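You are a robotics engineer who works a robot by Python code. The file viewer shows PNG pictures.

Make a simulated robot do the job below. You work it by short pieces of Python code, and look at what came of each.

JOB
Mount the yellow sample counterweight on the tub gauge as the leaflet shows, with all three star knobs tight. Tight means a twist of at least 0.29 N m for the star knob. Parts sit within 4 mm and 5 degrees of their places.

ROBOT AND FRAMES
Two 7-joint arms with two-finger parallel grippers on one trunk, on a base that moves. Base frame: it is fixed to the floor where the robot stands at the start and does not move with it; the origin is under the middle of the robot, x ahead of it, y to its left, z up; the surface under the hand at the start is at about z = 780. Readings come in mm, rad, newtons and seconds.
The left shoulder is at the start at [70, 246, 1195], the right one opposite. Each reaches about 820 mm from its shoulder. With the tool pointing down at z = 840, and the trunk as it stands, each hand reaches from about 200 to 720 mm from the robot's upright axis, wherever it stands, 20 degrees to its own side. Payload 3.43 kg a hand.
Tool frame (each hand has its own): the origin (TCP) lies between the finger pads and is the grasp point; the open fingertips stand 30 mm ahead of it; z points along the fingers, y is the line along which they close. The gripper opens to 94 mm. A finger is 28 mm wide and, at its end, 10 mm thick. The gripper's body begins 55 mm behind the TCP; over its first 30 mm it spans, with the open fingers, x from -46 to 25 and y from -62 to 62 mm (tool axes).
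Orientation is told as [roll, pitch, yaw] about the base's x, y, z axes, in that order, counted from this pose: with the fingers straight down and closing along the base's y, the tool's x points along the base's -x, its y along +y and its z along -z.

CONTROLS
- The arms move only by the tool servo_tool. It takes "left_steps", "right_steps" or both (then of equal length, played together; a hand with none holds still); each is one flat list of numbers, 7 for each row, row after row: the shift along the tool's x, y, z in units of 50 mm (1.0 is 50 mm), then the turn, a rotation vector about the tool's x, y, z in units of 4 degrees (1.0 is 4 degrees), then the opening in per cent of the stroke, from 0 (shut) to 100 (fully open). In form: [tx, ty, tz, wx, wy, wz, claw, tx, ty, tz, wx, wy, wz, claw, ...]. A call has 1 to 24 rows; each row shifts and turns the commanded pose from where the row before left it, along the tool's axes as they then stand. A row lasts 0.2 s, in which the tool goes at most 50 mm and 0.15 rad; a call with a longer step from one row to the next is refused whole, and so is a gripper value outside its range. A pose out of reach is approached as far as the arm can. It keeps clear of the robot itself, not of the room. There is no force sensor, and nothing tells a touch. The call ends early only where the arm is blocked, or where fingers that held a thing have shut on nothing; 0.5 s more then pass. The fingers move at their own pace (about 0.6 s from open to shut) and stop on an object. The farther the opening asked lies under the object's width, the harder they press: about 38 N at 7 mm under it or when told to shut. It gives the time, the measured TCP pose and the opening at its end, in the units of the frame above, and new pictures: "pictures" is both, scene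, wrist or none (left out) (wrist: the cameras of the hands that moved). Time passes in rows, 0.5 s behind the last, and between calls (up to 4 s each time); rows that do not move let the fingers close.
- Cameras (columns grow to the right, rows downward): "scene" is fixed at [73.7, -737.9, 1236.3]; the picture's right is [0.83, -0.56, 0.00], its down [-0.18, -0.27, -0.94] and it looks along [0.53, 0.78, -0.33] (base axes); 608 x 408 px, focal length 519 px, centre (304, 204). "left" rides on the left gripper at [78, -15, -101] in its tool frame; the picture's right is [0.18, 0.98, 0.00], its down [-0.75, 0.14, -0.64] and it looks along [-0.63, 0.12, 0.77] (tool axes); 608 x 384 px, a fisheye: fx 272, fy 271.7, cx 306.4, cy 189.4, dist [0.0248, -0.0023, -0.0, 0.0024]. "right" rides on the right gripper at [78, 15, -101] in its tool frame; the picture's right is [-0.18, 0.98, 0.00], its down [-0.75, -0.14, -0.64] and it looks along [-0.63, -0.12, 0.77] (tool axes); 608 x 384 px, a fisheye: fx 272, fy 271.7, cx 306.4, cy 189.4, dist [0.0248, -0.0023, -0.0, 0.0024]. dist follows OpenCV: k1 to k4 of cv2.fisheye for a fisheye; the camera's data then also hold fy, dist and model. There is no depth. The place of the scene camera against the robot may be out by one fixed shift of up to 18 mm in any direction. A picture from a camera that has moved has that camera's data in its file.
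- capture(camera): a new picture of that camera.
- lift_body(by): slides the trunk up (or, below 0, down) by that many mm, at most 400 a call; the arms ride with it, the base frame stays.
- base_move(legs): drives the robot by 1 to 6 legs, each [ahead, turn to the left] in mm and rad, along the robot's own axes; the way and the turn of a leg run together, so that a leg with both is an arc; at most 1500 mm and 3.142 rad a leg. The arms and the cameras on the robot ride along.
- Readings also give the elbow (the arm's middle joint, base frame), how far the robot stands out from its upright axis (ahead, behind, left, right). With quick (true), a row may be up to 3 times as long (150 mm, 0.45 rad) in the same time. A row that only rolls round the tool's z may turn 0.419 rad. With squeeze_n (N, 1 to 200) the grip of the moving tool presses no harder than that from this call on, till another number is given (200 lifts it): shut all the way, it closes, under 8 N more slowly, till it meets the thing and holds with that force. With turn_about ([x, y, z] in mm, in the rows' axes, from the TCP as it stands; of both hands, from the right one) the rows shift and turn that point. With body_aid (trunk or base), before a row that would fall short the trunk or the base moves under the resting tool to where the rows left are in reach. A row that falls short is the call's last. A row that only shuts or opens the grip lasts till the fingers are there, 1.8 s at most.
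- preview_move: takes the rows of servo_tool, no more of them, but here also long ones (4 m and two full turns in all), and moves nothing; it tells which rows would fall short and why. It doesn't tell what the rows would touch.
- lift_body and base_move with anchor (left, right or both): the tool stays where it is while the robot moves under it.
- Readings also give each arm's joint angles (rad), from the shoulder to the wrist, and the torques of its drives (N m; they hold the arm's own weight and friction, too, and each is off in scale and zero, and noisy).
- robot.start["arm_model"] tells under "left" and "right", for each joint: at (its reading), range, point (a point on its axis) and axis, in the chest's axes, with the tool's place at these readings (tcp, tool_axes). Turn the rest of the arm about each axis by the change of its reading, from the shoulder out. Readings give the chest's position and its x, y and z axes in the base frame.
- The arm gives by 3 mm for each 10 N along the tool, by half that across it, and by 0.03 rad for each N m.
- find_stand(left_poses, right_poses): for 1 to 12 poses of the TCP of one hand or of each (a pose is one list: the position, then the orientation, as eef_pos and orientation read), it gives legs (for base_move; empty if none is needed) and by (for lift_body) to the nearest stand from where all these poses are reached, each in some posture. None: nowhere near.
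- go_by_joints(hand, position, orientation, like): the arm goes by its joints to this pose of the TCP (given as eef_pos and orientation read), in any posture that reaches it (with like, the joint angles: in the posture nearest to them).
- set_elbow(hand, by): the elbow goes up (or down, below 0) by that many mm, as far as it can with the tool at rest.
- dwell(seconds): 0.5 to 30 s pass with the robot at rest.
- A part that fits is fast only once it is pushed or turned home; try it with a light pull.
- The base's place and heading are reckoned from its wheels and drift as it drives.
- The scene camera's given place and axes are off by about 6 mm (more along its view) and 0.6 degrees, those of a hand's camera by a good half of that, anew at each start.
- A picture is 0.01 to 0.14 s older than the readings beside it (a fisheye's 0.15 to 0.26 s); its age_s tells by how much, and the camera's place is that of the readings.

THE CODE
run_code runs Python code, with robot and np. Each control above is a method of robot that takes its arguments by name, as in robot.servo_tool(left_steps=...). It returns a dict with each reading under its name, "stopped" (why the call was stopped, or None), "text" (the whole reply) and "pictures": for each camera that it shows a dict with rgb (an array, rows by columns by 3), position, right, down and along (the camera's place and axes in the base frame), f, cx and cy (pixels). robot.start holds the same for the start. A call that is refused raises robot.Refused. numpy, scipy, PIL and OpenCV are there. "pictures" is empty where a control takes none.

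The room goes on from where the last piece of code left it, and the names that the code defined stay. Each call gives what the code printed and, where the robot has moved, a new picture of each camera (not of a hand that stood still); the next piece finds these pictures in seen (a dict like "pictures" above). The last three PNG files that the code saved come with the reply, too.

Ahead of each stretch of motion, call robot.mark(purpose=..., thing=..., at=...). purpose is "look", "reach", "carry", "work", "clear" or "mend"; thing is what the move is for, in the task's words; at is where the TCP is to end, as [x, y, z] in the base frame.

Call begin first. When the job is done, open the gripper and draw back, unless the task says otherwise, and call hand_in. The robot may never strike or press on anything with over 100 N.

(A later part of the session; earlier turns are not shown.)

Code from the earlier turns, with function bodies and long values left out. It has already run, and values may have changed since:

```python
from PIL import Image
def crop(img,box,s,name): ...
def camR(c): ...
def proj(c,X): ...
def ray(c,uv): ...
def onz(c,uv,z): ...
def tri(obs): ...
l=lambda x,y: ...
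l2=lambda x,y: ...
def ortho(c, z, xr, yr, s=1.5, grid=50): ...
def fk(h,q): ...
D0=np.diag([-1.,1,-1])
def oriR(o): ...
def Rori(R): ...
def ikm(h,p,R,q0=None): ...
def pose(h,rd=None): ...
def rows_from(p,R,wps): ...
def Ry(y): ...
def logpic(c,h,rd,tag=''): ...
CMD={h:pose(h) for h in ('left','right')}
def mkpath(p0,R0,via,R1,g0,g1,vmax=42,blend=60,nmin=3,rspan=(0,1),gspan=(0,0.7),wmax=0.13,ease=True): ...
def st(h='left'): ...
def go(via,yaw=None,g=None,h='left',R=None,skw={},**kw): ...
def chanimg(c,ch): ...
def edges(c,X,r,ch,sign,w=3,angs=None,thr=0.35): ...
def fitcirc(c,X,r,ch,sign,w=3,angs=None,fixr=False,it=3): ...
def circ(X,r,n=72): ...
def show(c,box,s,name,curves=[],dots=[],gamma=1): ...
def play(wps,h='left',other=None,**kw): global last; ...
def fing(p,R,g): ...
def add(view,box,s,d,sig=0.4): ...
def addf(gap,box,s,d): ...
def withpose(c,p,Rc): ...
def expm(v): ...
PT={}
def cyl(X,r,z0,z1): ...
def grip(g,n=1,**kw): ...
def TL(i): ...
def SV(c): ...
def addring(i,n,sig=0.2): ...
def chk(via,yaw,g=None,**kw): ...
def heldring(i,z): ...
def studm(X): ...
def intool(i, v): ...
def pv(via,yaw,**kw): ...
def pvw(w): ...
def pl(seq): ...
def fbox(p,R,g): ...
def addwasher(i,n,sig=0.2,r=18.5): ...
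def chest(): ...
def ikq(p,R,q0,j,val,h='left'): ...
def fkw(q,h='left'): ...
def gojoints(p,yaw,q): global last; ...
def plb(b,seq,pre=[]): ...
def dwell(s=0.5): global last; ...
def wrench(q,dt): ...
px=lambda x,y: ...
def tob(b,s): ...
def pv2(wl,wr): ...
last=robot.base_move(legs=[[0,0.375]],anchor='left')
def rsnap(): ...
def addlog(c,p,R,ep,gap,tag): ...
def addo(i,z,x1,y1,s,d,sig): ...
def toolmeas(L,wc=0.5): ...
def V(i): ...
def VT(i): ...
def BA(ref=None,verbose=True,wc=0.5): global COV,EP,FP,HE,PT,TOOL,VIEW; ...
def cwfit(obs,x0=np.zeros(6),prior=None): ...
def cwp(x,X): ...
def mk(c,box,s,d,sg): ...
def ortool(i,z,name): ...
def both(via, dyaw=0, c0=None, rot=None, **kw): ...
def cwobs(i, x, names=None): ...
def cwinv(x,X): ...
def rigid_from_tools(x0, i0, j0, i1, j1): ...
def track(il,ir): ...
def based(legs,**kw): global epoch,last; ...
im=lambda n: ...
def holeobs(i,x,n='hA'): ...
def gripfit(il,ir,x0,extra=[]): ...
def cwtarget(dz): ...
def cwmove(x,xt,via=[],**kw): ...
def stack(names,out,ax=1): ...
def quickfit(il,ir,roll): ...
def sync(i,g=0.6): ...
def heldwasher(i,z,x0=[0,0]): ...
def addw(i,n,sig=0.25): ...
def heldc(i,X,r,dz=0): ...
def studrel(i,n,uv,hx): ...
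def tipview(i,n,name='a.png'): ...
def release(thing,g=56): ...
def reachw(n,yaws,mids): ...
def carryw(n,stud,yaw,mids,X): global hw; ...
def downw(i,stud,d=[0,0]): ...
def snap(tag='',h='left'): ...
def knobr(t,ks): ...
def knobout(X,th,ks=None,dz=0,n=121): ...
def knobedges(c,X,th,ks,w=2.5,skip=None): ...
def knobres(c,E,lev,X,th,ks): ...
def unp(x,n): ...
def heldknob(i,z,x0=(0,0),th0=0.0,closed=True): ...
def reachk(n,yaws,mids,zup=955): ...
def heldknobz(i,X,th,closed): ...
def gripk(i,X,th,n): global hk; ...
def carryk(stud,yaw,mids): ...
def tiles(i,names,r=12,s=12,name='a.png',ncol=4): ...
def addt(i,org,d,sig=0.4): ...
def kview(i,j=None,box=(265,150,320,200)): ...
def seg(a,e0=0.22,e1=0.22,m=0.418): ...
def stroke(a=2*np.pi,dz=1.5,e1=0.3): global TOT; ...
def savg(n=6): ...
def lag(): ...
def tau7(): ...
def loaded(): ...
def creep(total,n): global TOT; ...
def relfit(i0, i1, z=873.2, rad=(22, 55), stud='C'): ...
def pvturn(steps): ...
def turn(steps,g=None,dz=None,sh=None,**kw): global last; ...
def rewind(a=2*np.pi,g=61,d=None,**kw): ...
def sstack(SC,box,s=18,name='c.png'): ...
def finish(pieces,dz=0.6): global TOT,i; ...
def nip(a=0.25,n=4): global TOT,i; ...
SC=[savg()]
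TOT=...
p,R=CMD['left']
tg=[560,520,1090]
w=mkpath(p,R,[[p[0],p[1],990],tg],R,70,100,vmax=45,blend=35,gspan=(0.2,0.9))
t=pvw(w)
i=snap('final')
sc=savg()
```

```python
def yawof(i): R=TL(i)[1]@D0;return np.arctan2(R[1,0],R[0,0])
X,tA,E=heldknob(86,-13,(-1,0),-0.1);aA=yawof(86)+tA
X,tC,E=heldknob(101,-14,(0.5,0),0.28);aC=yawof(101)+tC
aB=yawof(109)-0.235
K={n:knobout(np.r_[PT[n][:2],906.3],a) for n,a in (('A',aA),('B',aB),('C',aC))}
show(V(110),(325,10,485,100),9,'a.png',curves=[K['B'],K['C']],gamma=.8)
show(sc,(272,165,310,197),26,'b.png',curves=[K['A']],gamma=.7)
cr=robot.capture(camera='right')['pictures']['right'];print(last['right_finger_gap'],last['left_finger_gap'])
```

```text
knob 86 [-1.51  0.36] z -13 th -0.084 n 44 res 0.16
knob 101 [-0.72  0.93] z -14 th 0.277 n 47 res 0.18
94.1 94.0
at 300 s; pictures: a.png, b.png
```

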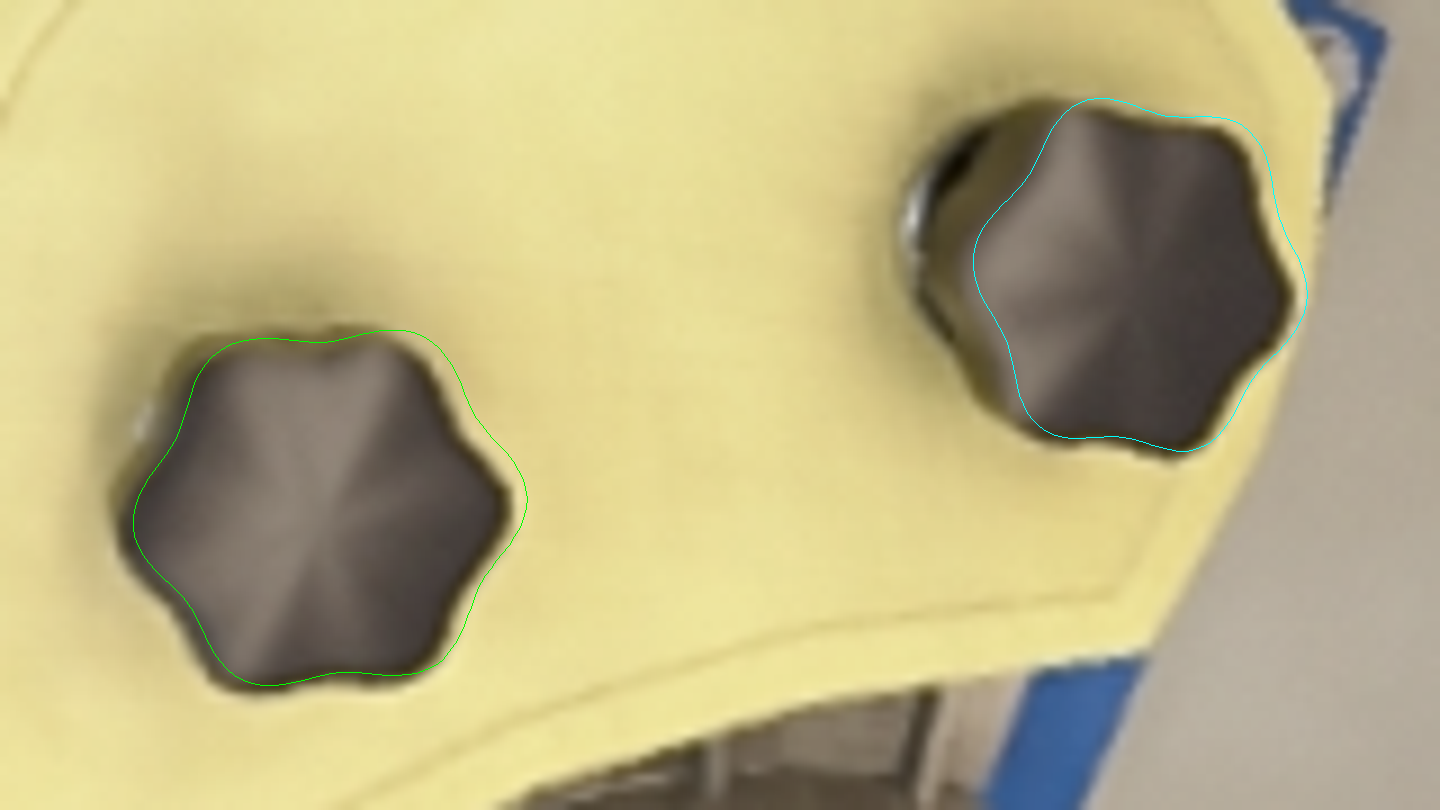

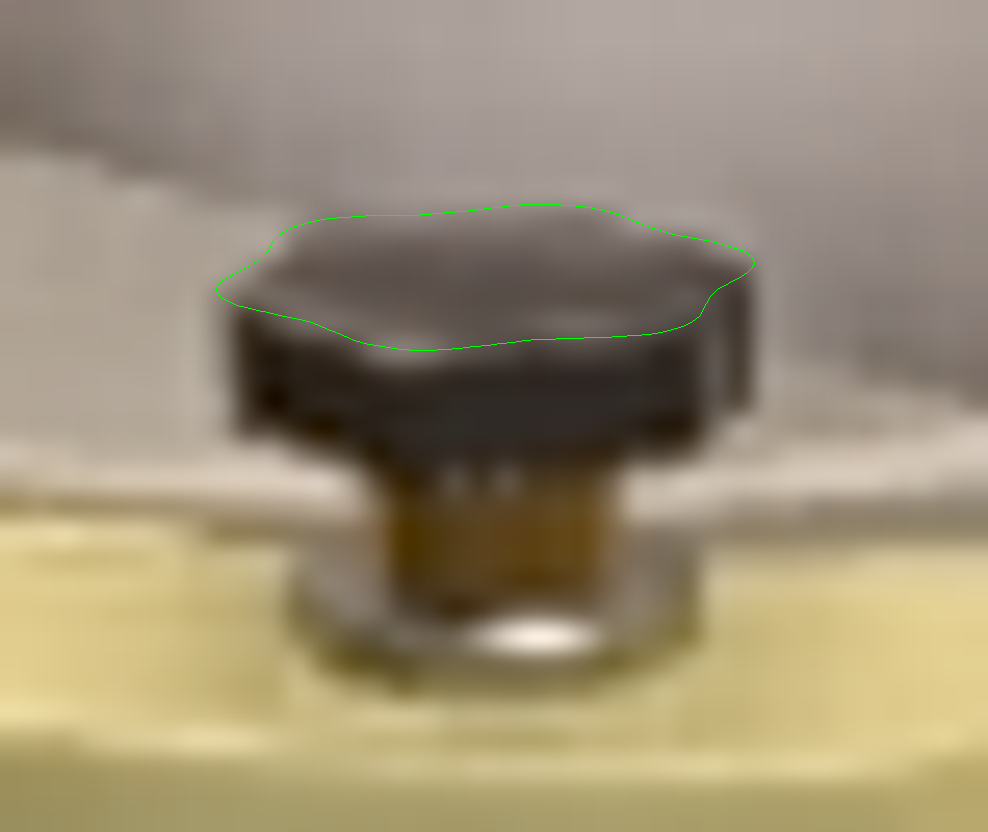

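Request:
hand_in()

```text
Handed in.
```

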